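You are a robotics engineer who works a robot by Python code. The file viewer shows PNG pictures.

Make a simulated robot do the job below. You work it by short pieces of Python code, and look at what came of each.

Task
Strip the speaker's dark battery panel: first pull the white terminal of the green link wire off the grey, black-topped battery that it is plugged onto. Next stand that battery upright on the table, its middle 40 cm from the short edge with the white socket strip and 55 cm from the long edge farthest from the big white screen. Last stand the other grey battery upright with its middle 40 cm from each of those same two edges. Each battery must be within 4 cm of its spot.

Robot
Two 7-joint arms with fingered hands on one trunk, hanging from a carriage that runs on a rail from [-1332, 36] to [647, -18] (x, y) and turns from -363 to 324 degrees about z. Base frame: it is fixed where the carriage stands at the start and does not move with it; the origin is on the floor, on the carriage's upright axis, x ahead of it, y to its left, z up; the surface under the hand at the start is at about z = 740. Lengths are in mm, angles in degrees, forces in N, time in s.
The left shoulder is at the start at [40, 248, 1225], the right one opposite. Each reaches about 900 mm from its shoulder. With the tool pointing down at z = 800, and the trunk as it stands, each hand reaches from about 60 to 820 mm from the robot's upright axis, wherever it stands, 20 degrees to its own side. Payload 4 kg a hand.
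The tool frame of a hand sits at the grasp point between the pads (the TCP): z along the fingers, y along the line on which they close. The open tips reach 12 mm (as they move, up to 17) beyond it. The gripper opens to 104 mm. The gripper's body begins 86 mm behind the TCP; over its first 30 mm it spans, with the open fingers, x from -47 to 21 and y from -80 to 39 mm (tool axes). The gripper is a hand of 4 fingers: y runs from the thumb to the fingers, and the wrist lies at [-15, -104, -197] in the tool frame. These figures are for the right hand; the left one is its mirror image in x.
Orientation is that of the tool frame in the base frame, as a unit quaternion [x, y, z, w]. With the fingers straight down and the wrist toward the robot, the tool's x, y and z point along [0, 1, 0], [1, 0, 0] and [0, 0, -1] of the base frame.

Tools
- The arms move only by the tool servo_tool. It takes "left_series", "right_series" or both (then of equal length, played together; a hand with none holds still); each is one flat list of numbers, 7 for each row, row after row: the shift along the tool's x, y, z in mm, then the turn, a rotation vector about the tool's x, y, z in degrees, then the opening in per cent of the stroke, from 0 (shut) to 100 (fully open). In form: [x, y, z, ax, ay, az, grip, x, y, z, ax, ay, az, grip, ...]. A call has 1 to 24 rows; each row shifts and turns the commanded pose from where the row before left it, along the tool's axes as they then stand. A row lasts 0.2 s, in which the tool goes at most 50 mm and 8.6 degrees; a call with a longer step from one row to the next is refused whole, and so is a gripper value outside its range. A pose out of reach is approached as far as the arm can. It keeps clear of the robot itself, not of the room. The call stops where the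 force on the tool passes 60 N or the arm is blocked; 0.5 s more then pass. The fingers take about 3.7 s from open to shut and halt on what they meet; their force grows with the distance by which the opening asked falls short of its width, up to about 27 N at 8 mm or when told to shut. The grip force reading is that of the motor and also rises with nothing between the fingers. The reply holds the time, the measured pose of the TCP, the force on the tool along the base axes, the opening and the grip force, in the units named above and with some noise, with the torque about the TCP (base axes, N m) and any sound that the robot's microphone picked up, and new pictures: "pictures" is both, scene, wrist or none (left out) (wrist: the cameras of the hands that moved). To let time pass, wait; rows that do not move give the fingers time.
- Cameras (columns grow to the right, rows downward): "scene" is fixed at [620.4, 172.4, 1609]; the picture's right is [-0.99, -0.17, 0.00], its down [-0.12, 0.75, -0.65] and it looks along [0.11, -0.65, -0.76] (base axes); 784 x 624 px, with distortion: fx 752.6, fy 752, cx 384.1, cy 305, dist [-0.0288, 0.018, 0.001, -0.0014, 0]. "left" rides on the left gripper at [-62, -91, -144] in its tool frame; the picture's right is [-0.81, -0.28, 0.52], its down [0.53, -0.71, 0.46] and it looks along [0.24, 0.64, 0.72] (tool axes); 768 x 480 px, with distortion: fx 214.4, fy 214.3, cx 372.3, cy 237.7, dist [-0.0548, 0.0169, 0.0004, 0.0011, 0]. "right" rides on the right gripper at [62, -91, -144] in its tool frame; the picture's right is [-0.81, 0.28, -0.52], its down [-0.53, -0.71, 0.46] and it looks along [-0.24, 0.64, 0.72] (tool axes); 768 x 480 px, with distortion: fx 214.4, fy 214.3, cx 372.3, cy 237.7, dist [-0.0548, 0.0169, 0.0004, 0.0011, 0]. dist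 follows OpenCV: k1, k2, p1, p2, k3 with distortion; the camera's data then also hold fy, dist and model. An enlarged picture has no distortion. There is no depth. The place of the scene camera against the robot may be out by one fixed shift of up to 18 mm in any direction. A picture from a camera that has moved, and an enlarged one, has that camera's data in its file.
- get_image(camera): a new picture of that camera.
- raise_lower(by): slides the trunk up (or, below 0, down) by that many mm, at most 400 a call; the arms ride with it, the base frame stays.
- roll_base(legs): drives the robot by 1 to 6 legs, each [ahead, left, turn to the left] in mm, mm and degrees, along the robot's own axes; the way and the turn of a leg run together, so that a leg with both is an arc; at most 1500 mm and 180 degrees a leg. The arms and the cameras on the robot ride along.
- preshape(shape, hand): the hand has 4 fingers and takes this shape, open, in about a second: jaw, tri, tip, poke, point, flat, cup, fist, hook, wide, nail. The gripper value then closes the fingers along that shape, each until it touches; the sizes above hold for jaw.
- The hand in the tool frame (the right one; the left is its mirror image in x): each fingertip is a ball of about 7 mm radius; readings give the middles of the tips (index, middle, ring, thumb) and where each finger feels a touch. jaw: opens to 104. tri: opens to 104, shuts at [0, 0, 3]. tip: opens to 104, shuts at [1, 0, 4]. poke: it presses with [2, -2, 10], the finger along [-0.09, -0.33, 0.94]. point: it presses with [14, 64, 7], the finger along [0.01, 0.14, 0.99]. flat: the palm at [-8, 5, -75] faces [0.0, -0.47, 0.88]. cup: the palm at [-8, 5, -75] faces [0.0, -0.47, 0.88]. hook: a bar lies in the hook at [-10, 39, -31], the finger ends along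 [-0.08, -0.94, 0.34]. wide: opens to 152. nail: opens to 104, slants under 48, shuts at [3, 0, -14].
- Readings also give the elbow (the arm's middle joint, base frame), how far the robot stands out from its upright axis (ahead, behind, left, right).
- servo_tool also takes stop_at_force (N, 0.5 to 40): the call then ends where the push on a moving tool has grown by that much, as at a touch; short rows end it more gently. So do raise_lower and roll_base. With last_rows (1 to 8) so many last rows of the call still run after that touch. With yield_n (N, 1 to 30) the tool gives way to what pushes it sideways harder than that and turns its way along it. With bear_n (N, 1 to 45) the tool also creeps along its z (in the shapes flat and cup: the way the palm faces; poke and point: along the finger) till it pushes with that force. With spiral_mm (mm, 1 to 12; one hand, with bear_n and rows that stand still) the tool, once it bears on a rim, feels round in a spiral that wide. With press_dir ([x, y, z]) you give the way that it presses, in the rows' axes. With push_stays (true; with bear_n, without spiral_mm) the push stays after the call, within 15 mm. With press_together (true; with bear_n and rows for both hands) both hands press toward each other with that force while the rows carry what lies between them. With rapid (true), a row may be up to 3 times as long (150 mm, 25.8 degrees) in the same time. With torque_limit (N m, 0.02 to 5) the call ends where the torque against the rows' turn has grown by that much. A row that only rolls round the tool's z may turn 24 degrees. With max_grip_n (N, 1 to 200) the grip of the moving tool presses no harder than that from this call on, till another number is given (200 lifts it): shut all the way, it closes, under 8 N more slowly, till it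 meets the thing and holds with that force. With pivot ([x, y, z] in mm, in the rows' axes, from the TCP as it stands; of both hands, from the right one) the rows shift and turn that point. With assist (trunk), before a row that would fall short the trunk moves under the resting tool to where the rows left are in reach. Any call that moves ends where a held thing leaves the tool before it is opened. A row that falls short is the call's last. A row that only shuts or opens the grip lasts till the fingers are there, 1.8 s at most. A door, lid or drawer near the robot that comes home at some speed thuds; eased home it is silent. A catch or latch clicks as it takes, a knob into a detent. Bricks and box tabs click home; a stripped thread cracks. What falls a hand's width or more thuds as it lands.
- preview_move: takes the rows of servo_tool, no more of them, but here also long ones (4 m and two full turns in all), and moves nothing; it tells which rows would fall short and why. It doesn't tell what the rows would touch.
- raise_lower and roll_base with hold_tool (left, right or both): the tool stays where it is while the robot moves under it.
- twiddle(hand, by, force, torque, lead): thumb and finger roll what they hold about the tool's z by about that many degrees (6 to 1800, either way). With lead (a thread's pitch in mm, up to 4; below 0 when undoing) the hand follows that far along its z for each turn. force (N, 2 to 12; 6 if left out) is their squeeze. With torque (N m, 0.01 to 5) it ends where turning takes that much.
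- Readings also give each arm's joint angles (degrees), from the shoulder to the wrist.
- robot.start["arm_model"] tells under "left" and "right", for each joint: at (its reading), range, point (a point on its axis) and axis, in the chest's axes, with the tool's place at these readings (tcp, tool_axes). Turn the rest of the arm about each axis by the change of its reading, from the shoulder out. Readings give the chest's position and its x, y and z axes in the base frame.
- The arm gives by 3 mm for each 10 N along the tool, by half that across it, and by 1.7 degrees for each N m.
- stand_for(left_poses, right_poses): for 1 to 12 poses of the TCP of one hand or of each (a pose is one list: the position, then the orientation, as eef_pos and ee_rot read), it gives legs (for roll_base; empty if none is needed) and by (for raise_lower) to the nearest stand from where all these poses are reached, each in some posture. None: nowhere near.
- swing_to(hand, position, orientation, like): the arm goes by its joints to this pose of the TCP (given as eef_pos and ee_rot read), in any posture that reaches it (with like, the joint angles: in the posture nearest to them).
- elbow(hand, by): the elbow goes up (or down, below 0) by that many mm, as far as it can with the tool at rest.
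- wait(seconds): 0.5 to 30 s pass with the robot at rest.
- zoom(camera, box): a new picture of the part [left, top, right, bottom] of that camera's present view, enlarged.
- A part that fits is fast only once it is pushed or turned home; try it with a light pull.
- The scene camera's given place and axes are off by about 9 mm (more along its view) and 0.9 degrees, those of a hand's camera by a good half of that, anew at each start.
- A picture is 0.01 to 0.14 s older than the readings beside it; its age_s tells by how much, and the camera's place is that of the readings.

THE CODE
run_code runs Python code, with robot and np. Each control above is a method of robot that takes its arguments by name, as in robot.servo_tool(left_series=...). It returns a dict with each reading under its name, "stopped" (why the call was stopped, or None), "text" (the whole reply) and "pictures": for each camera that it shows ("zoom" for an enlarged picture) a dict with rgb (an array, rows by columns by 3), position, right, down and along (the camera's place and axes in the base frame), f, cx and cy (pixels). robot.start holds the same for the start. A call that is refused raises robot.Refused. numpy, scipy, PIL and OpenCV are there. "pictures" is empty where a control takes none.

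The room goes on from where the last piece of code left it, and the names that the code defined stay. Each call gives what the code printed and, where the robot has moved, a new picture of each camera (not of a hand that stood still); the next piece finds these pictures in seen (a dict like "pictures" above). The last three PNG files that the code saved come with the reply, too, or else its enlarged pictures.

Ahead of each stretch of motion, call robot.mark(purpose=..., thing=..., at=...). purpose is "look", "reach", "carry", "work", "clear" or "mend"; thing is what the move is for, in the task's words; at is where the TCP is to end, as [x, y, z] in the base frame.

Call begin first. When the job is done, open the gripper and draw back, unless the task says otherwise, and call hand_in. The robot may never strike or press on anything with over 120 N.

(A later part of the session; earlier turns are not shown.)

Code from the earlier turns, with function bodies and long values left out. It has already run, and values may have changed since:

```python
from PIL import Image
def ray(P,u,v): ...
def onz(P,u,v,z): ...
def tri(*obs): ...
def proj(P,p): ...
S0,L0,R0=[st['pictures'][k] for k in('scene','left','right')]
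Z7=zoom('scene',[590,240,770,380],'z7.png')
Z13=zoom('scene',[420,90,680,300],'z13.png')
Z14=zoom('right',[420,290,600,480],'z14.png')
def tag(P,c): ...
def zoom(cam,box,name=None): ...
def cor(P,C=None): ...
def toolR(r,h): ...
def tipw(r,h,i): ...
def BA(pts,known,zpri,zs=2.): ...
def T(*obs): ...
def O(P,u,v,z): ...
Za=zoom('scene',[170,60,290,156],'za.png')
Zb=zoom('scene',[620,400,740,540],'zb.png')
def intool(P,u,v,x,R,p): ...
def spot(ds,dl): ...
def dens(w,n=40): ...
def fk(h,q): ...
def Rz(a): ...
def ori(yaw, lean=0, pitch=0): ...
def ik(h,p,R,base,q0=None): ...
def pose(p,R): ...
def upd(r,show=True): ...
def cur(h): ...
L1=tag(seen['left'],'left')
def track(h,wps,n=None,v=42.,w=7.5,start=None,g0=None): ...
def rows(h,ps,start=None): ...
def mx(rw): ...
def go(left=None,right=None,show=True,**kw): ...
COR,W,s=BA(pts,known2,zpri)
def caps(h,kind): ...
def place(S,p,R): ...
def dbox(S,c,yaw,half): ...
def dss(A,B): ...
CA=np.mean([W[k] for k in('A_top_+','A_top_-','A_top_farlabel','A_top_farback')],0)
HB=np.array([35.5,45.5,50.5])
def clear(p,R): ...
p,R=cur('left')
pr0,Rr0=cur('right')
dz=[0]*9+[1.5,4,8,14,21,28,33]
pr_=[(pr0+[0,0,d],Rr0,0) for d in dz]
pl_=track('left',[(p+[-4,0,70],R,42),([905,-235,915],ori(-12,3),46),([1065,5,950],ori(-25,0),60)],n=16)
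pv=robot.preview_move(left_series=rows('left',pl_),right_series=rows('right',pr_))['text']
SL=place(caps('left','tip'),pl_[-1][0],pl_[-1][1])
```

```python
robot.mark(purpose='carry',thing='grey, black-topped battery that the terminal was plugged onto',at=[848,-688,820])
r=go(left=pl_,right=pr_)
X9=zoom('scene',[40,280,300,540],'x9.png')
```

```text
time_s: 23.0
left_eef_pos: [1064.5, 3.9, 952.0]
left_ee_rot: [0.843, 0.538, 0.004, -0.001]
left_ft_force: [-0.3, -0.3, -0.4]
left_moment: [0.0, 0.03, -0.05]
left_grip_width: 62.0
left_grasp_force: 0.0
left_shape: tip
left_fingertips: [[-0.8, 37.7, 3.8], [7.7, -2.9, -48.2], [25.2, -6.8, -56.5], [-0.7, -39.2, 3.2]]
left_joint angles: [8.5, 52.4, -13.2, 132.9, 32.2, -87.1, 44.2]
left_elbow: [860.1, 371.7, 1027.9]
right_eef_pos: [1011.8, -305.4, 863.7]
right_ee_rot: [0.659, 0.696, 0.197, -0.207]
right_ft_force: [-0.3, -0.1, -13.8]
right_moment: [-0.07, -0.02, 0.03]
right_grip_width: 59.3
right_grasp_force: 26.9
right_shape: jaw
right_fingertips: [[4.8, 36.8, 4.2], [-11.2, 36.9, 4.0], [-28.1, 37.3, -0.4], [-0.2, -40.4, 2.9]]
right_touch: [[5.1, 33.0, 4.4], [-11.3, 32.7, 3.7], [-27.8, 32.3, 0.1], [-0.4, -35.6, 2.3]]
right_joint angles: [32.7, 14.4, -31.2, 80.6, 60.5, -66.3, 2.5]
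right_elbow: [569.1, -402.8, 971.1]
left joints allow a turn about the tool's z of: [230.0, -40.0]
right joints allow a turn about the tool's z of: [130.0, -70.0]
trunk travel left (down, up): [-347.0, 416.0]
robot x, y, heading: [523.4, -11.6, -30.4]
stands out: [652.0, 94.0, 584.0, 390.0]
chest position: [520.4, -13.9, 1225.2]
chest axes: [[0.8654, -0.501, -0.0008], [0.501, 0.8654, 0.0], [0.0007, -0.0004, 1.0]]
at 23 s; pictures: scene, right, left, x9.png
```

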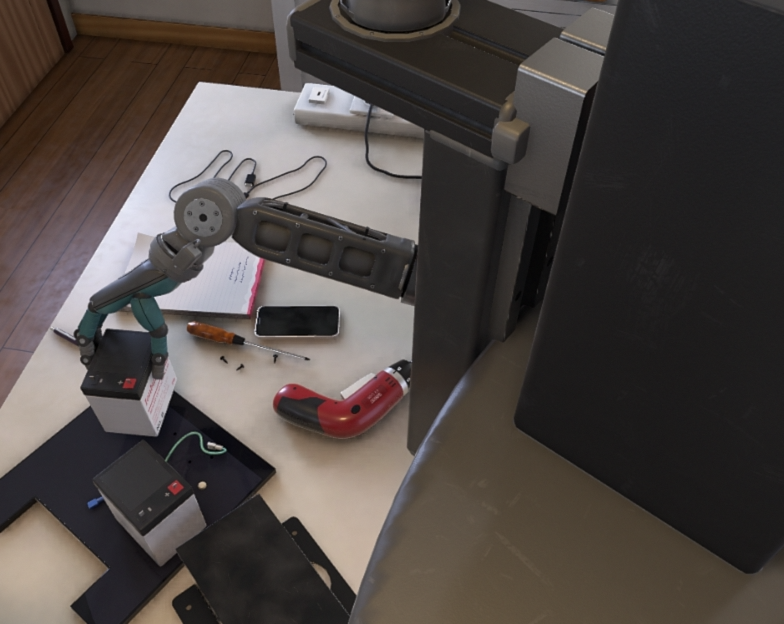

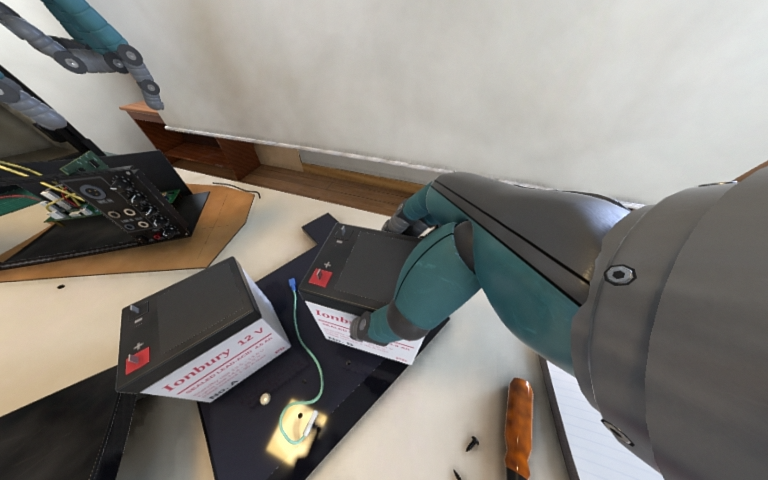

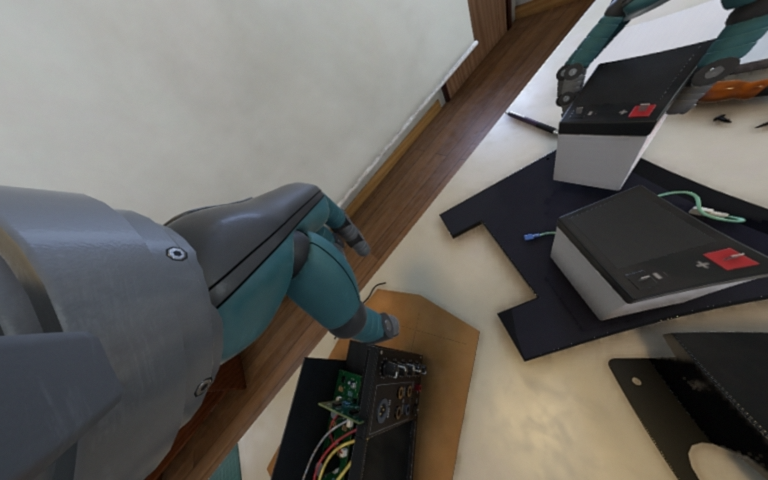

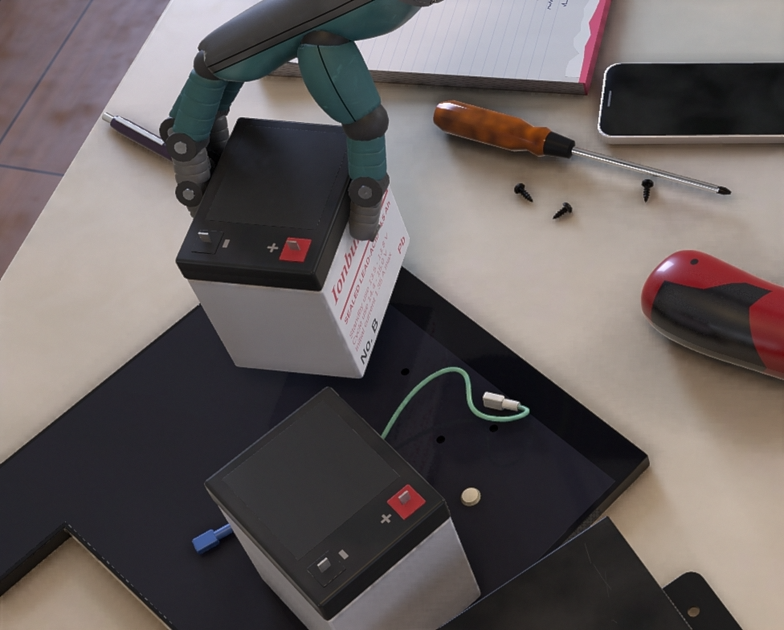

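```python
ZT=739.6
sh=np.array([O(Z13,701,127,ZT),O(Z13,170,69,ZT),O(Z13,540,110,ZT),O(Za,195,145,ZT),O(Za,783,209,ZT)])
lg=np.array([O(Z13,701,127,ZT),O(Z13,730,470,ZT),O(Z7,373,628,ZT),O(Zb,381,0,ZT),O(Zb,436,618,ZT),O(R0,0,268,ZT),O(Z14,0,318,ZT)])
a=np.polyfit(sh[:,0],sh[:,1],1);b=np.polyfit(lg[:,1],lg[:,0],1)
SP1,SP2=spot(400,550),spot(400,400);print(SP1,SP2,'far corner by left cam',O(L1,525,67,ZT),sh[3])
p,R=cur('right')
R1p=Rz(-6)@R
tg=np.r_[SP1+[0.5,-2.5],829]
pr_=track('right',[(p+[-25,-60,28],Rz(-1)@R,0),(tg+[15,35,50],R1p,0),(tg,R1p,0)],v=36)
pv=robot.preview_move(right_series=rows('right',pr_+[(tg-[0,0,14],R1p,0)]))['text'];print(pv,mx(rows('right',pr_)))
if pv.startswith('every'):
    robot.mark(purpose='carry',thing='grey, black-topped battery that the terminal was plugged onto',at=[float(tg[0]),float(tg[1]),818])
    r=go(right=pr_,show=False);print(r['stopped'],r['right_eef_pos'],r['right_ft_force'],r['right_moment'])
    if r['stopped'] is None and r['right_ft_force'][2]<-10:
        p,R=cur('right')
        r=go(right=[(p-[0,0,d],R,0) for d in(4,7,9,11,13,15,17)],stop_at_force=8)
    X9=zoom('scene',[230,100,430,300],'x9.png')
```

```text
[ 845.85 -689.74] [ 695.9  -685.82] far corner by left cam [ 1201.12 -1106.24   739.6 ] [ 1198.31 -1098.97   739.6 ]
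right hand would fall short: row 20 (row 20: the arm is stretched; short by 14.0 mm and 0.0 degrees; the last pose is in reach with the trunk moved by -50.0 mm; with assist the robot looks for a place from which the rows are in reach)
right fingertips at the last pose, as now bent (base frame): [[884.0, -687.0, 814.0], [883.0, -701.0, 805.0], [882.0, -717.0, 799.0], [806.0, -688.0, 812.0]] (19, np.float64(35.3), np.float64(0.7))
at 23 s; pictures: scene
```

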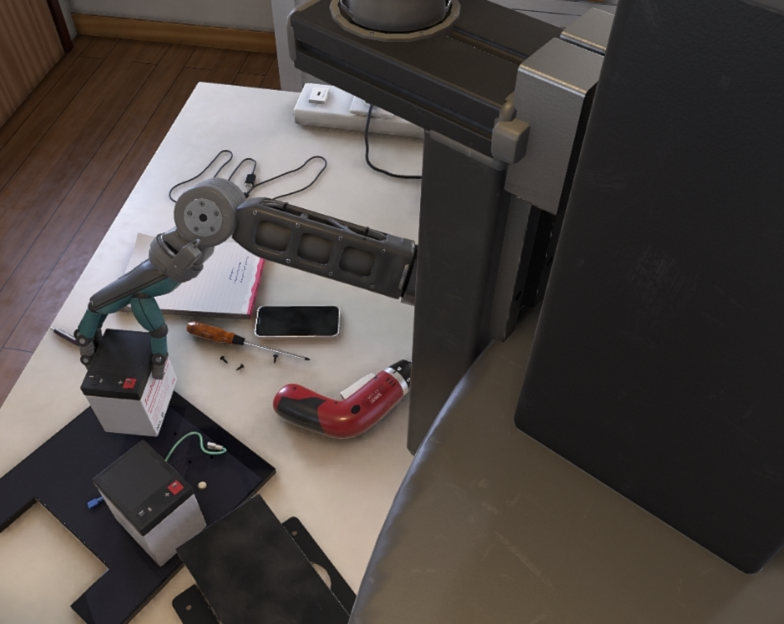

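```python
p,R=cur('right')
R1p=Rz(-30)@R
tg=np.r_[SP1+[-0.5,-2.5],829]
pr_=track('right',[(p+[-25,-60,28],Rz(-4)@R,0),(tg+[15,35,50],Rz(-28)@R,0),(tg,R1p,0)],v=36)
pv=robot.preview_move(right_series=rows('right',pr_+[(tg-[0,0,20],R1p,0)]))['text'];print(pv,mx(rows('right',pr_)))
if pv.startswith('every'):
    robot.mark(purpose='carry',thing='grey, black-topped battery that the terminal was plugged onto',at=[float(tg[0]),float(tg[1]),818])
    r=go(right=pr_,show=False);print(r['stopped'],r['right_eef_pos'],r['right_ft_force'],r['right_moment'])
    if r['stopped'] is None and r['right_ft_force'][2]<-10:
        p,R=cur('right')
        r=go(right=[(p-[0,0,d],R,0) for d in(4,7,9,11,13,15,17)],stop_at_force=8)
    X9=zoom('scene',[230,100,430,300],'x9.png')
```

```text
every row is in reach
right fingertips at the last pose, as now bent (base frame): [[882.0, -703.0, 808.0], [875.0, -715.0, 799.0], [868.0, -729.0, 793.0], [810.0, -672.0, 806.0]] (19, np.float64(35.3), np.float64(2.8))
None [844.5, -691.3, 828.7] [0.1, -0.5, -15.7] [-0.04, 0.0, -0.02]
time_s: 29.8
left_eef_pos: [1066.3, 4.6, 952.4]
left_ee_rot: [0.843, 0.538, 0.004, -0.001]
left_ft_force: [0.0, 0.0, 0.5]
left_moment: [0.0, 0.02, 0.01]
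left_grip_width: 62.0
left_grasp_force: 0.0
left_shape: tip
left_fingertips: [[-0.8, 37.7, 3.8], [7.7, -2.9, -48.2], [25.2, -6.8, -56.5], [-0.7, -39.2, 3.2]]
left_joint angles: [8.5, 52.4, -13.1, 132.9, 32.2, -87.1, 44.2]
left_elbow: [860.2, 370.9, 1027.6]
right_eef_pos: [845.1, -693.0, 819.5]
right_ee_rot: [0.817, 0.5, 0.244, -0.149]
right_ft_force: [0.4, -1.0, -11.1]
right_moment: [-0.12, -0.14, 0.02]
right_grip_width: 58.2
right_grasp_force: 26.2
right_shape: jaw
right_fingertips: [[6.3, 37.4, 3.7], [-11.2, 36.9, 4.0], [-27.5, 37.2, 1.7], [0.1, -40.9, 2.4]]
right_touch: [[6.0, 33.0, 4.2], [-10.4, 33.0, 3.3], [-28.0, 31.3, 1.5], [0.0, -36.2, 2.7]]
right_joint angles: [28.0, 36.6, -4.1, 57.7, 76.5, -63.9, -18.0]
right_elbow: [463.5, -488.4, 1008.4]
right joints allow a turn about the tool's z of: [120.0, -30.0]
trunk travel left (down, up): [-347.0, 416.0]
robot x, y, heading: [523.4, -11.6, -30.4]
stands out: [690.0, 94.0, 585.0, 616.0]
chest position: [522.8, -12.9, 1225.2]
chest axes: [[0.8655, -0.501, -0.0007], [0.501, 0.8655, 0.0005], [0.0004, -0.0008, 1.0]]
stopped in row 7 (right hand): the force on the tool changed by as much as was asked; the commanded pose now lies on the row's line, as far along as the tool got
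at 30 s; pictures: scene, right, x9.png
```

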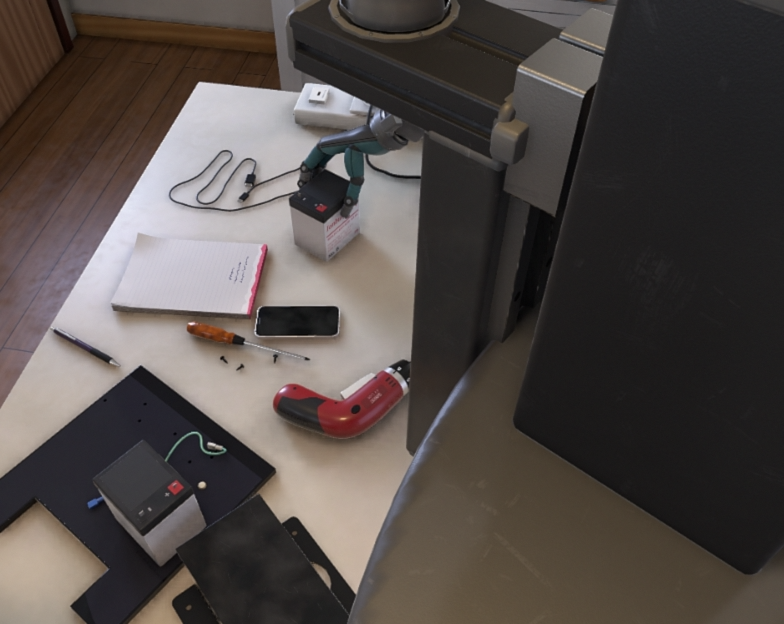

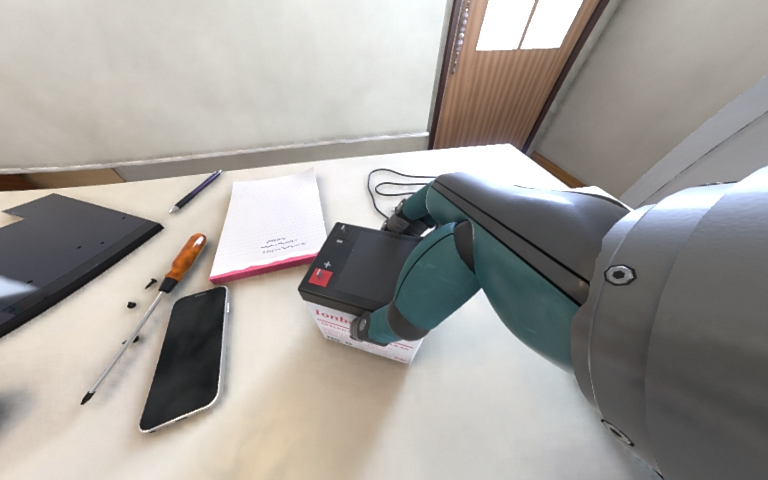

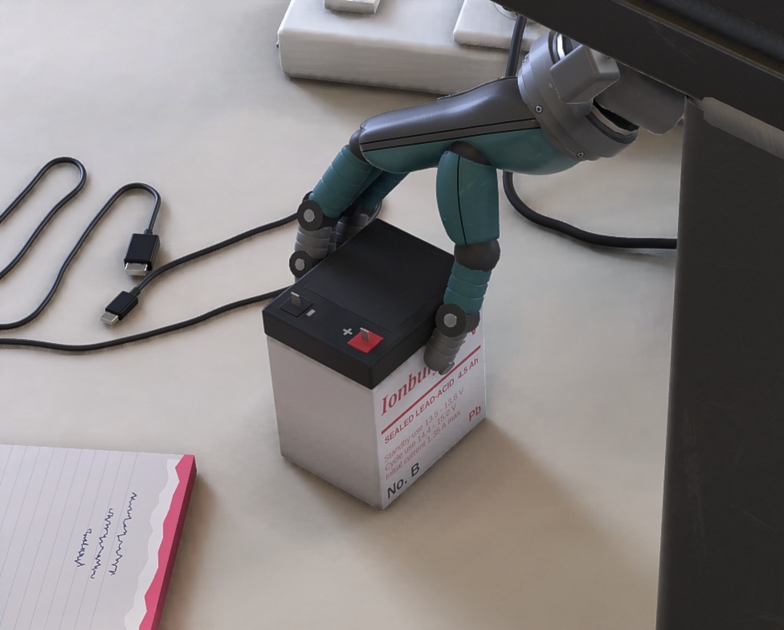

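```python
p,R=cur('right')
robot.mark(purpose='clear',thing='grey, black-topped battery that the terminal was plugged onto',at=[float(x) for x in p+[0,0,70]])
r=go(right=[(p-[0,0,d],R,g) for d,g in((1.5,50),(2,66),(2,74),(2,82),(2,90),(2,96))],show=False)
print(r['stopped'],r['right_eef_pos'],r['right_ft_force'],r['right_grip_width'],r.get('right_touch'))
yawA=np.degrees(np.arctan2(*((W['A_top_-']-W['A_top_+']+W['A_top_farback']-W['A_top_farlabel'])[[1,0]])))
yawA2=np.degrees(np.arctan2(*((W['A_top_farlabel']-W['A_top_+']+W['A_top_farback']-W['A_top_-'])[[1,0]])))+90
print(yawA,yawA2,CA)
RA=ori((yawA+yawA2)/2,-18);PA=np.r_[CA[:2],829.5]
p,R=cur('right')
pr_=track('right',[(p+[0,0,62],R,96),([895,-440,925],ori(18,-25),95),(PA+[0,-2,62],RA,92),(PA,RA,90)],v=44,n=24)
pv=robot.preview_move(right_series=rows('right',pr_))['text'];print(pv,mx(rows('right',pr_)))
print([(round(dbox(place(caps('right',56),x[0],x[1]),np.r_[SP1,795],-27,HB+[0,0,5])),round(dbox(place(caps('right',56),x[0],x[1]),CA-[0,0,45],57,HB+[0,0,5]))) for x in pr_])
```

```text
None [846.6, -691.5, 817.4] [0.9, 0.6, -0.7] 95.2 None
56.677295177623414 57.04183598817462 [ 942.53 -165.68  851.38]
every row is in reach
right fingertips at the last pose, as now bent (base frame): [[968.0, -114.0, 828.0], [981.0, -123.0, 821.0], [995.0, -132.0, 819.0], [910.0, -214.0, 827.0]] (24, np.float64(49.4), np.float64(8.6))
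[(8, 463), (8, 463), (9, 463), (15, 463), (21, 458), (28, 440), (35, 410), (65, 360), (107, 306), (141, 253), (172, 206), (200, 163), (236, 116), (272, 71), (305, 41), (337, 32), (362, 24), (376, 20), (379, 19), (373, 12), (364, 10), (357, 10), (352, 10), (351, 9)]
at 33 s; pictures: scene, right
```

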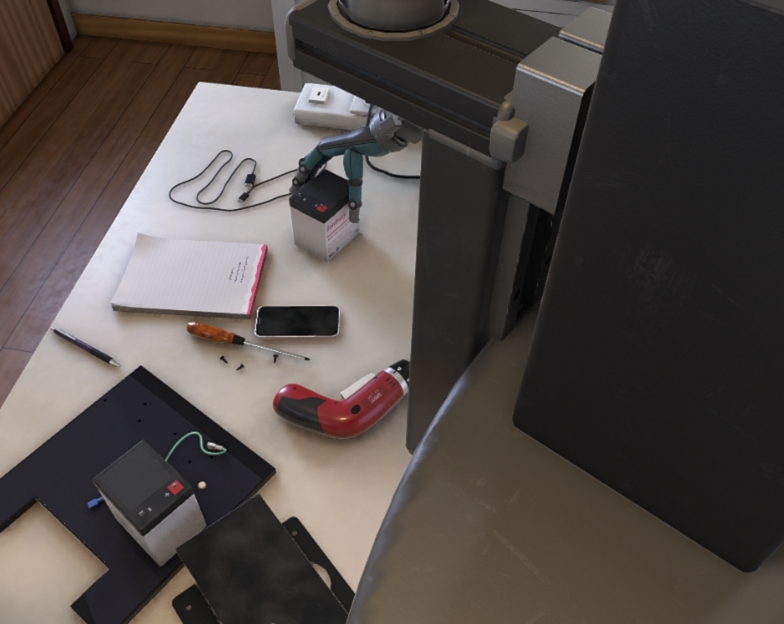

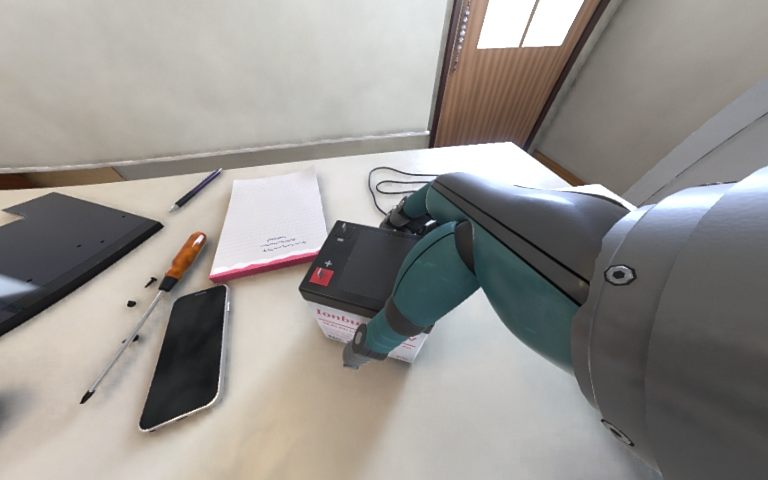

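```python
pr_=track('right',[(p+[0,0,66],Rz(2)@R,96),([895,-432,925],ori(15,-25),95),(PA+[0,-2,68],Rz(-2)@RA,93),(PA,RA,91)],v=44,w=6.5,n=24)
m=mx(rows('right',pr_));print(m)
pv=robot.preview_move(right_series=rows('right',pr_))['text'];print(pv)
if pv.startswith('every') and m[1]<50 and m[2]<8.6:
    robot.mark(purpose='reach',thing='other grey battery',at=[float(x) for x in PA])
    r=go(right=pr_)
    X9=zoom('scene',[50,380,270,600],'x9.png')
```

```text
(24, np.float64(49.8), np.float64(7.0))
every row is in reach
right fingertips at the last pose, as now bent (base frame): [[967.0, -114.0, 828.0], [981.0, -123.0, 822.0], [994.0, -132.0, 820.0], [910.0, -214.0, 827.0]]
time_s: 38.4
left_eef_pos: [1064.5, 2.2, 953.0]
left_ee_rot: [0.843, 0.538, 0.004, -0.001]
left_ft_force: [0.4, 0.6, -0.1]
left_moment: [-0.04, 0.01, 0.03]
left_grip_width: 62.0
left_grasp_force: 0.1
left_shape: tip
left_fingertips: [[-0.8, 37.7, 3.8], [7.7, -2.9, -48.2], [25.2, -6.8, -56.5], [-0.7, -39.2, 3.2]]
left_joint angles: [8.5, 52.4, -13.1, 132.9, 32.2, -87.1, 44.2]
left_elbow: [859.7, 368.6, 1029.7]
right_eef_pos: [941.2, -165.2, 829.4]
right_ee_rot: [0.282, 0.947, 0.044, -0.15]
right_ft_force: [0.3, 0.5, 0.3]
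right_moment: [0.04, -0.01, 0.0]
right_grip_width: 93.2
right_grasp_force: 0.1
right_shape: jaw
right_fingertips: [[5.6, 55.0, 4.6], [-10.6, 54.8, 4.5], [-26.6, 54.7, -0.3], [-0.5, -55.8, 2.6]]
right_joint angles: [38.6, 9.1, -51.1, 79.6, 70.3, -79.2, -34.1]
right_elbow: [608.2, -381.4, 984.4]
right joints allow a turn about the tool's z of: [120.0, -70.0]
trunk travel left (down, up): [-347.0, 416.0]
robot x, y, heading: [523.4, -11.6, -30.4]
stands out: [569.0, 94.0, 584.0, 355.0]
chest position: [522.6, -13.3, 1225.3]
chest axes: [[0.8654, -0.501, 0.0], [0.501, 0.8654, 0.0], [0.0, 0.0, 1.0]]
at 38 s; pictures: scene, right, x9.png
```

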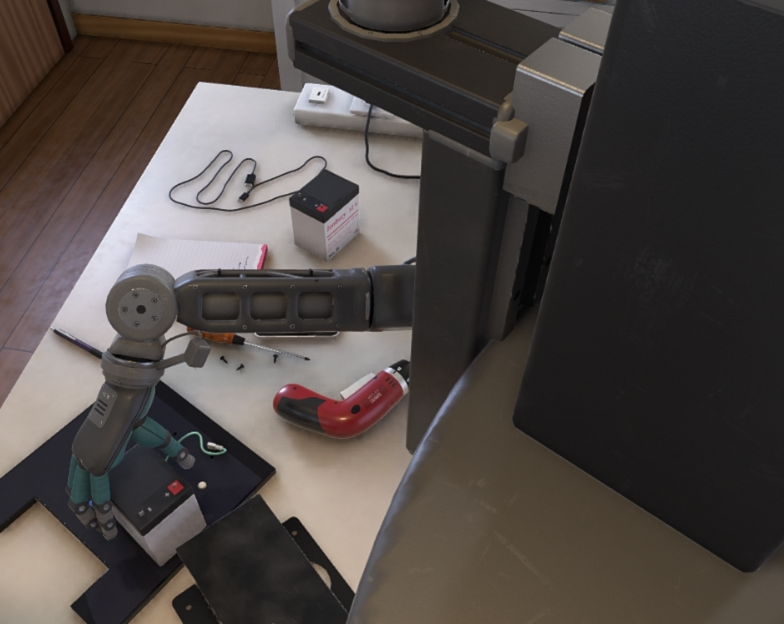

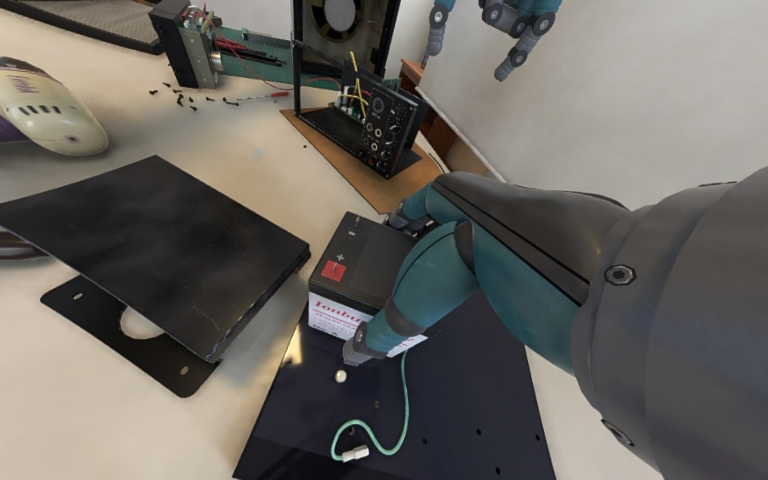

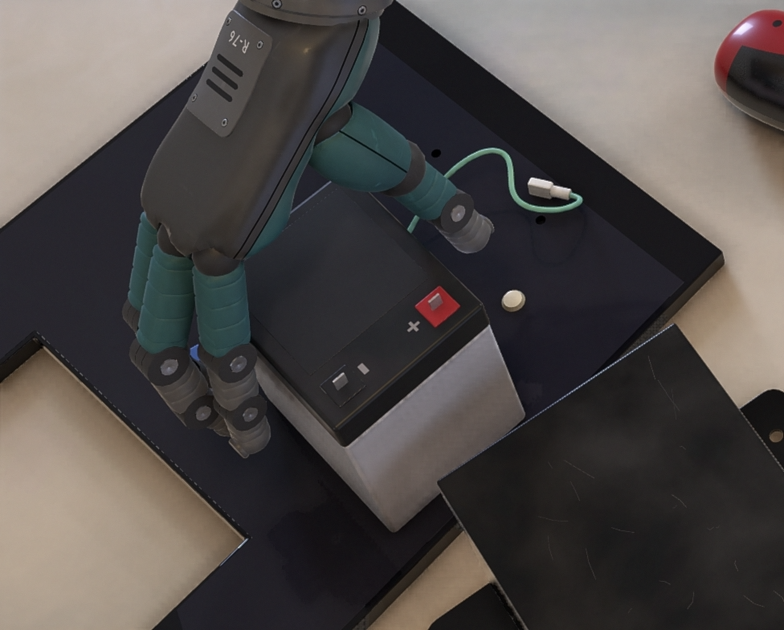

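```python
lead=np.array([O(Z13,u,v,741.5) for u,v in((76,400),(72,430),(73,460),(82,483),(105,504),(150,525),(200,541),(260,550))])
print(lead[:,:2],'charger',O(Z13,31,368,ZT),O(Z13,202,389,ZT))
LD=np.c_[dens(lead,8),np.full(8*(len(lead)-1),1.5)]
for yaw in(-27,-10,0,10,20):
    for off in((0,0),(6,4)):
        c=np.r_[SP2+off,790]
        print(yaw,off,'lead',round(dbox(LD,c,yaw,HB),1),'open hand to B',round(dbox(place(caps('right',56),np.r_[c[:2],818],ori(yaw,-18)),np.r_[SP1,790],-27,HB),1))
p,R=cur('right')
R2p=Rz(-52)@R;tg=np.r_[SP2+[5,3],829]
pr_=track('right',[(p+[1,-3,62],R,0),([850,-440,915],Rz(-28)@R,0),(tg+[6,28,58],Rz(-51)@R,0),(tg,R2p,0)],v=42,n=24)
print(robot.preview_move(right_series=rows('right',pr_[1:]+[(tg-[0,0,20],R2p,0)]))['text'],mx(rows('right',pr_)))
for x in pr_: print(x[0])
```

```text
[[ 658.   -755.04]
 [ 657.76 -730.34]
 [ 654.79 -706.68]
 [ 648.1  -689.65]
 [ 634.18 -675.64]
 [ 608.77 -663.72]
 [ 581.39 -656.1 ]
 [ 549.32 -654.53]] charger [ 686.39 -779.72  739.6 ] [ 587.9  -777.55  739.6 ]
-27 (0, 0) lead -3.5 open hand to B 33.6
-27 (6, 4) lead -3.5 open hand to B 27.8
-10 (0, 0) lead -3.5 open hand to B 23.6
-10 (6, 4) lead 1.1 open hand to B 17.5
0 (0, 0) lead 1.1 open hand to B 18.8
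0 (6, 4) lead 7.6 open hand to B 14.8
10 (0, 0) lead 7.1 open hand to B 17.9
10 (6, 4) lead 13.7 open hand to B 12.5
20 (0, 0) lead 8.8 open hand to B 16.9
20 (6, 4) lead 15.8 open hand to B 13.6
every row is in reach
right fingertips at the last pose, as now bent (base frame): [[755.0, -672.0, 806.0], [757.0, -688.0, 800.0], [759.0, -704.0, 799.0], [646.0, -687.0, 805.0]] (24, np.float64(49.4), np.float64(4.9))
[ 941.42 -165.23  835.31]
[ 941.81 -165.49  850.38]
[ 942.12 -166.36  873.18]
[ 942.2  -168.15  891.28]
[ 940.31 -176.75  896.92]
[ 933.67 -200.59  902.38]
[ 923.15 -235.71  906.74]
[ 909.71 -278.39  910.08]
[ 894.27 -324.87  912.48]
[ 877.78 -371.4   914.04]
[ 861.17 -414.25  914.85]
[ 844.98 -450.21  914.95]
[ 824.13 -485.09  914.07]
[ 799.01 -520.52  912.04]
[ 772.35 -555.3   908.8 ]
[ 746.94 -588.25  904.28]
[ 726.46 -616.76  898.76]
[ 713.38 -638.61  892.91]
[ 706.98 -654.51  887.13]
[ 703.99 -665.59  874.67]
[ 702.1  -673.24  857.14]
[ 701.21 -678.36  842.46]
[ 700.93 -681.47  833.06]
[ 700.9  -682.82  829.  ]
at 38 s; pictures: scene
```

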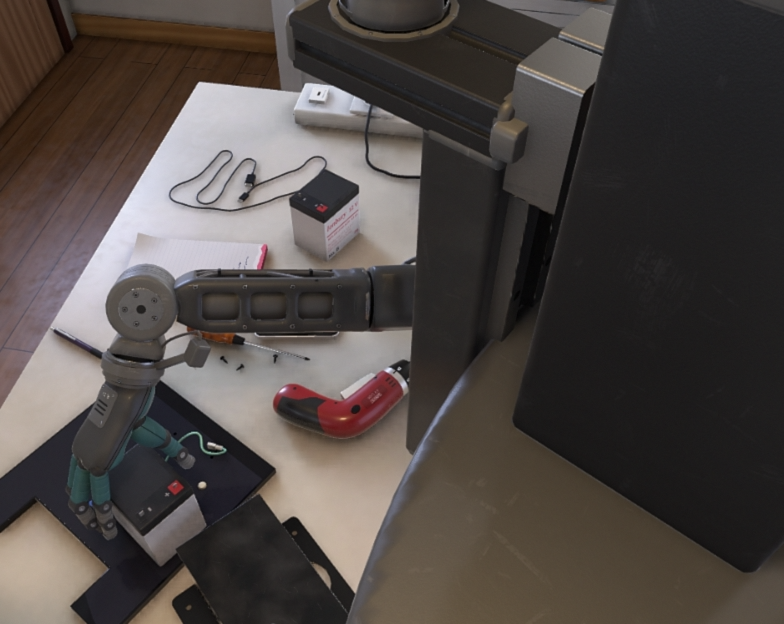

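```python
p,R=cur('right')
robot.mark(purpose='reach',thing='other grey battery',at=[float(x) for x in p])
r=go(right=[(p,R,g) for g in(84,78,72,66,60,50,0)],show=False)
print(r['stopped'],r['right_eef_pos'],r['right_ft_force'],r['right_grip_width'],r['right_grasp_force'],r.get('right_touch'))
if r['right_grasp_force']>24 and r['right_grip_width']>52:
    p,R=cur('right')
    R2p=Rz(-47)@R;tg=np.r_[SP2+[1,3],829]
    pr_=track('right',[(p+[1,-6,60],R,0),([835,-430,915],Rz(-26)@R,0),(tg+[3,28,56],Rz(-46.5)@R,0),(tg,R2p,0)],v=42,n=24)
    m=mx(rows('right',pr_));pv=robot.preview_move(right_series=rows('right',pr_))['text'];print(m,pv)
    print(min(dbox(place(caps('right',39),x[0],x[1]),np.r_[SP1,795],-27,HB+[0,0,5]) for x in pr_))
    if pv.startswith('every') and m[1]<50:
        robot.mark(purpose='carry',thing='other grey battery',at=[float(tg[0]),float(tg[1]),818])
        r=go(right=pr_,show=False);print(r['stopped'],r['right_eef_pos'],r['right_ft_force'],r['right_moment'])
        if r['stopped'] is None and r['right_ft_force'][2]<-10:
            p,R=cur('right')
            r=go(right=[(p-[0,0,d],R,0) for d in(4,7,9,11,13,15,17,19)],stop_at_force=8)
        X9=zoom('right',[270,180,470,400],'x9.png')
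```

```text
None [940.2, -166.4, 828.0] [-0.7, -2.2, 0.5] 67.0 26.7 [[6.6, 37.2, 5.1], [-10.7, 36.3, 4.1], [-27.4, 36.7, 0.4], [-0.6, -31.4, 3.9]]
(24, np.float64(47.9), np.float64(4.6)) every row is in reach
right fingertips at the last pose, as now bent (base frame): [[739.0, -668.0, 825.0], [743.0, -684.0, 820.0], [745.0, -701.0, 819.0], [663.0, -688.0, 824.0]]
33.38287883639018
None [700.7, -682.5, 828.4] [0.5, -0.6, -14.6] [0.03, 0.07, -0.04]
time_s: 48.7
left_eef_pos: [1065.2, 5.6, 952.8]
left_ee_rot: [0.843, 0.538, 0.004, -0.001]
left_ft_force: [-0.1, -0.8, 0.7]
left_moment: [-0.01, 0.02, 0.01]
left_grip_width: 62.0
left_grasp_force: 0.0
left_shape: tip
left_fingertips: [[-0.8, 37.7, 3.8], [7.7, -2.9, -48.2], [25.2, -6.8, -56.5], [-0.7, -39.2, 3.2]]
left_joint angles: [8.4, 52.4, -13.1, 132.9, 32.1, -87.0, 44.2]
left_elbow: [863.2, 370.7, 1030.9]
right_eef_pos: [700.8, -684.2, 816.6]
right_ee_rot: [0.635, 0.757, 0.102, -0.119]
right_ft_force: [0.4, 0.1, -12.4]
right_moment: [-0.04, 0.05, 0.01]
right_grip_width: 64.0
right_grasp_force: 27.1
right_shape: jaw
right_fingertips: [[4.6, 42.2, 5.0], [-10.6, 42.7, 4.1], [-28.4, 41.7, 1.2], [0.5, -37.0, 4.4]]
right_touch: [[4.9, 36.8, 5.5], [-10.6, 36.8, 4.2], [-27.3, 37.1, 0.0], [-0.6, -31.8, 3.6]]
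right_joint angles: [16.6, 52.6, -7.3, 65.9, 92.8, -78.6, -54.4]
right_elbow: [378.4, -515.4, 1043.0]
right joints allow a turn about the tool's z of: [200.0, -40.0]
trunk travel left (down, up): [-348.0, 415.0]
robot x, y, heading: [523.4, -11.6, -30.4]
stands out: [569.0, 94.0, 585.0, 679.0]
chest position: [521.9, -13.0, 1225.7]
chest axes: [[0.8654, -0.501, -0.0006], [0.501, 0.8654, 0.0007], [0.0002, -0.0009, 1.0]]
stopped in row 8 (right hand): the force on the tool changed by as much as was asked; the commanded pose now lies on the row's line, as far along as the tool got
at 49 s; pictures: scene, right, x9.png
```

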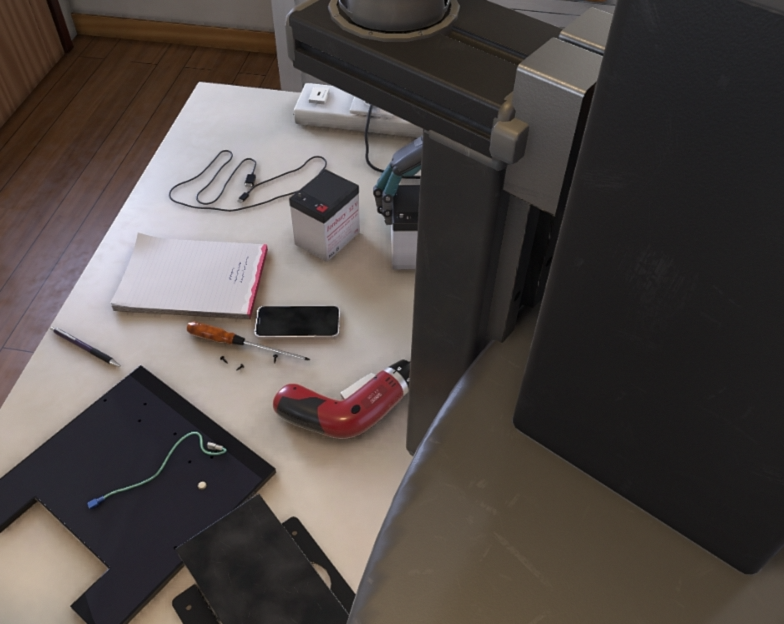

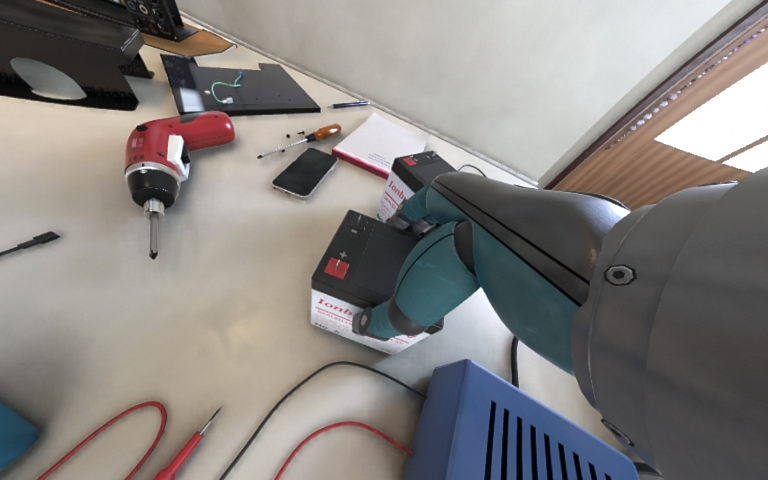

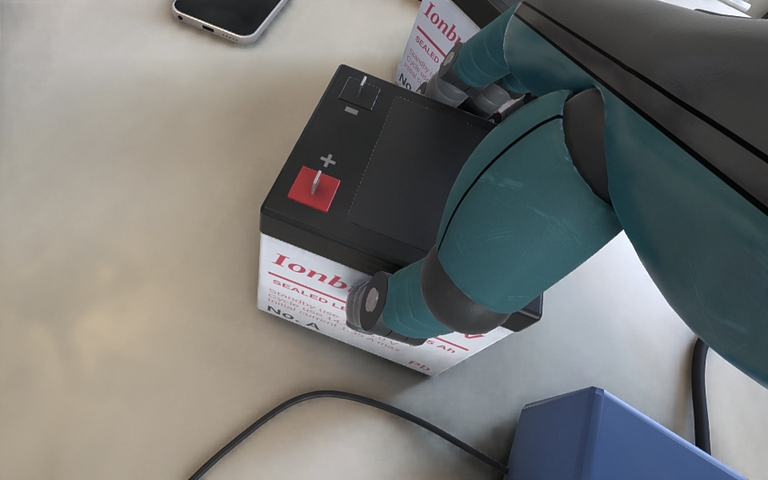

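```python
p,R=cur('right')
end=p+[0,10,150]
robot.mark(purpose='clear',thing='other grey battery',at=[float(x) for x in end])
op=[(p-[0,0,d],R,g) for d,g in((1.5,50),(2,68),(2,75),(2,82),(2,87),(2,87))]
up=track('right',[(p+[0,0,60],R,87),(end,R,100)],v=30,start=(p-[0,0,2],R),g0=87)
pv=robot.preview_move(right_series=rows('right',op+up))['text'];print(pv)
if pv.startswith('every'):
    r=go(right=op+up)
    F1=zoom('scene',[270,150,440,290],'f1.png')
    F2=zoom('right',[250,200,450,420],'f2.png')
```

```text
every row is in reach
right fingertips at the last pose, as now bent (base frame): [[739.0, -659.0, 962.0], [743.0, -674.0, 958.0], [746.0, -691.0, 957.0], [663.0, -678.0, 961.0]]
time_s: 52.3
left_eef_pos: [1066.6, 3.4, 952.9]
left_ee_rot: [0.843, 0.538, 0.004, -0.001]
left_ft_force: [-0.3, -0.7, -0.1]
left_moment: [-0.01, 0.01, 0.01]
left_grip_width: 62.0
left_grasp_force: 0.1
left_shape: tip
left_fingertips: [[-0.8, 37.7, 3.8], [7.7, -2.9, -48.2], [25.2, -6.8, -56.5], [-0.7, -39.2, 3.2]]
left_joint angles: [8.4, 52.4, -13.2, 132.9, 32.1, -87.0, 44.2]
left_elbow: [863.2, 370.7, 1030.9]
right_eef_pos: [700.2, -674.1, 965.6]
right_ee_rot: [0.634, 0.757, 0.101, -0.118]
right_ft_force: [0.1, 0.2, -0.1]
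right_moment: [-0.02, -0.01, 0.0]
right_grip_width: 101.8
right_grasp_force: 0.0
right_shape: jaw
right_fingertips: [[5.6, 58.5, 2.8], [-11.2, 57.8, 4.4], [-27.6, 58.7, -0.1], [0.6, -58.8, 1.8]]
right_joint angles: [16.4, 62.0, 0.1, 81.6, 97.9, -86.8, -38.5]
right_elbow: [352.4, -530.1, 1088.1]
right joints allow a turn about the tool's z of: [210.0, -50.0]
trunk travel left (down, up): [-348.0, 415.0]
robot x, y, heading: [523.4, -11.6, -30.4]
stands out: [567.0, 94.0, 584.0, 665.0]
chest position: [521.7, -13.6, 1225.7]
chest axes: [[0.8654, -0.501, 0.0], [0.501, 0.8654, 0.0], [0.0, -0.0001, 1.0]]
at 52 s; pictures: scene, right, f1.png, f2.png
```

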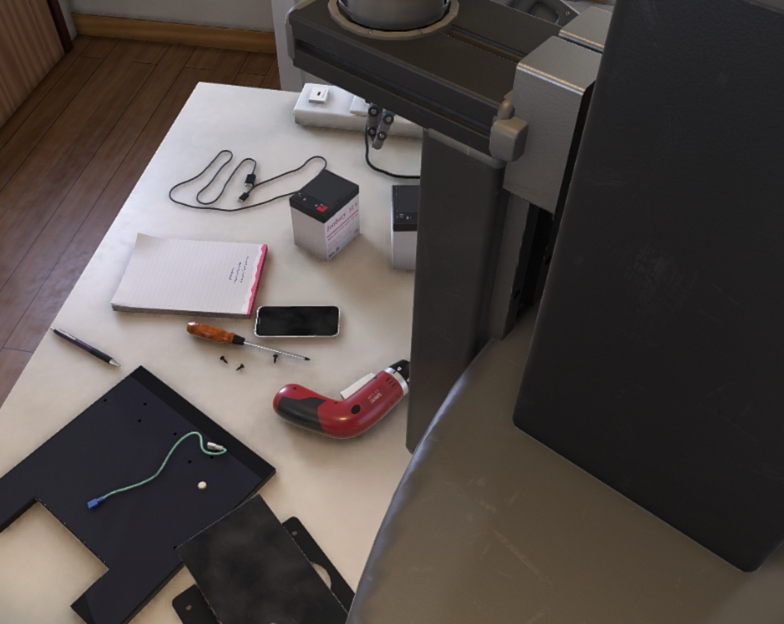

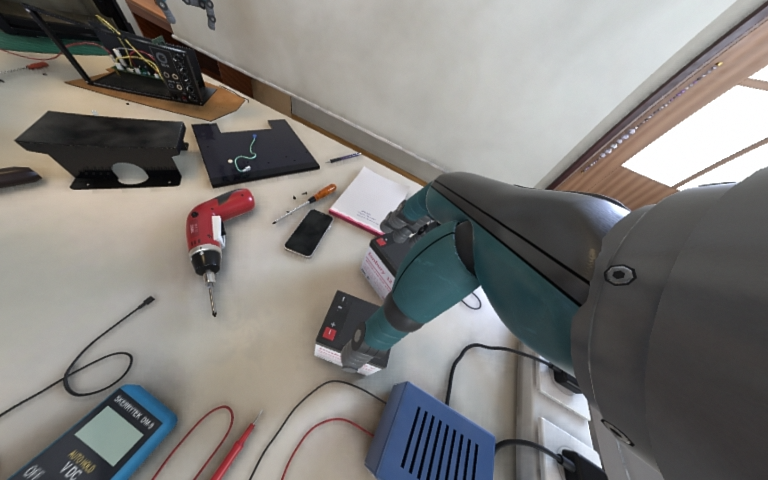

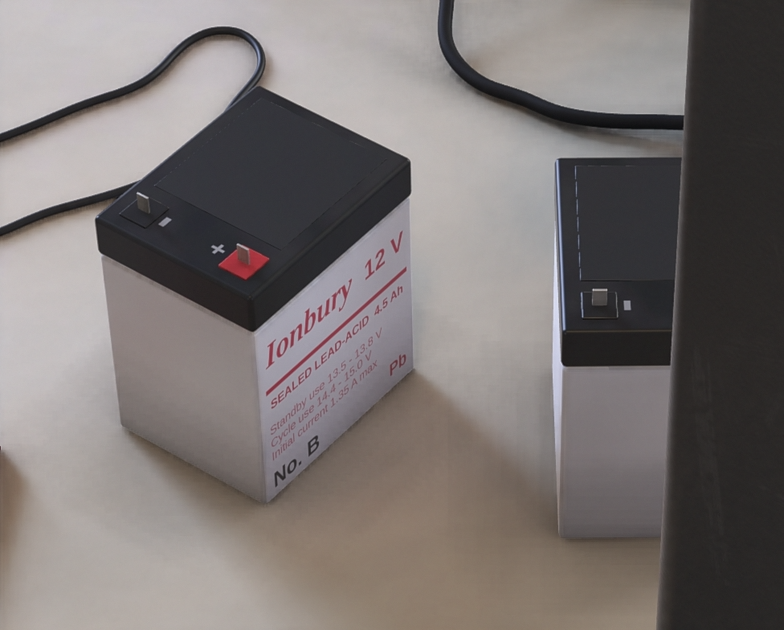

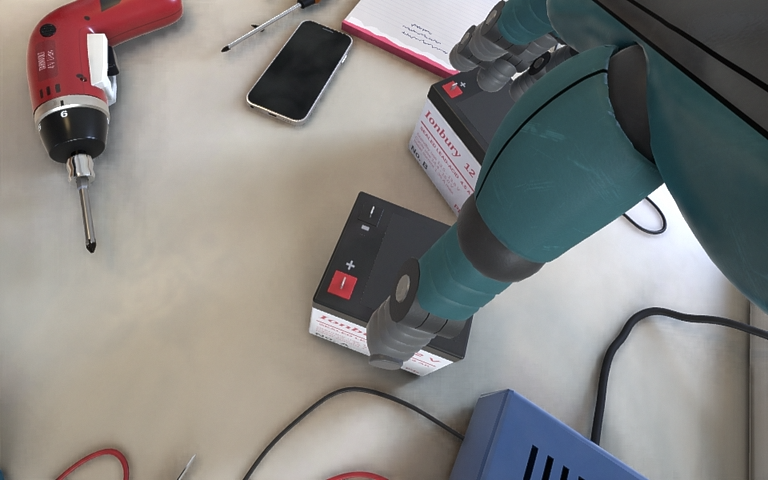

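```python
def dist(c): return round((c[1]-a[0]*c[0]-a[1])/np.hypot(1,a[0])),round((c[0]-b[0]*c[1]-b[1])/np.hypot(1,b[0]))
cB=np.mean([O(F1,u,v,840) for u,v in((96,219),(250,300),(410,160),(260,87))],0)
cA=np.mean([O(F2,361,192,840),O(F2,465,357,840)],0)
e0,e1=O(F1,562,333,840),O(F1,556,159,840);d=(e1-e0)/np.linalg.norm(e1-e0)
cA2=(e0+e1)/2+35*np.array([d[1],-d[0],0])
print('B',cB,dist(cB),'A',cA,dist(cA),cA2,dist(cA2))
now=robot.get_image(camera='scene')['pictures']['scene']['rgb']
Image.fromarray(((now.astype(int)+S0['rgb'])//2).astype(np.uint8)).save('blend.png')
```

```text
B [ 845.78 -688.87  840.  ] (401, 550) A [ 703.32 -683.74  840.  ] (402, 407) [ 703.19 -683.78  840.  ] (402, 407)
at 52 s; pictures: blend.png
```

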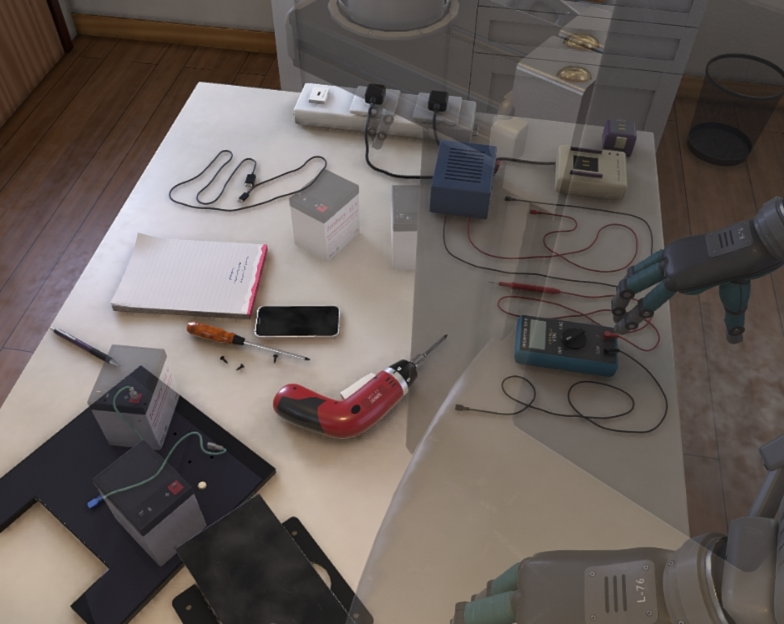

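Request:
hand_in()

```text
Handed in.
```

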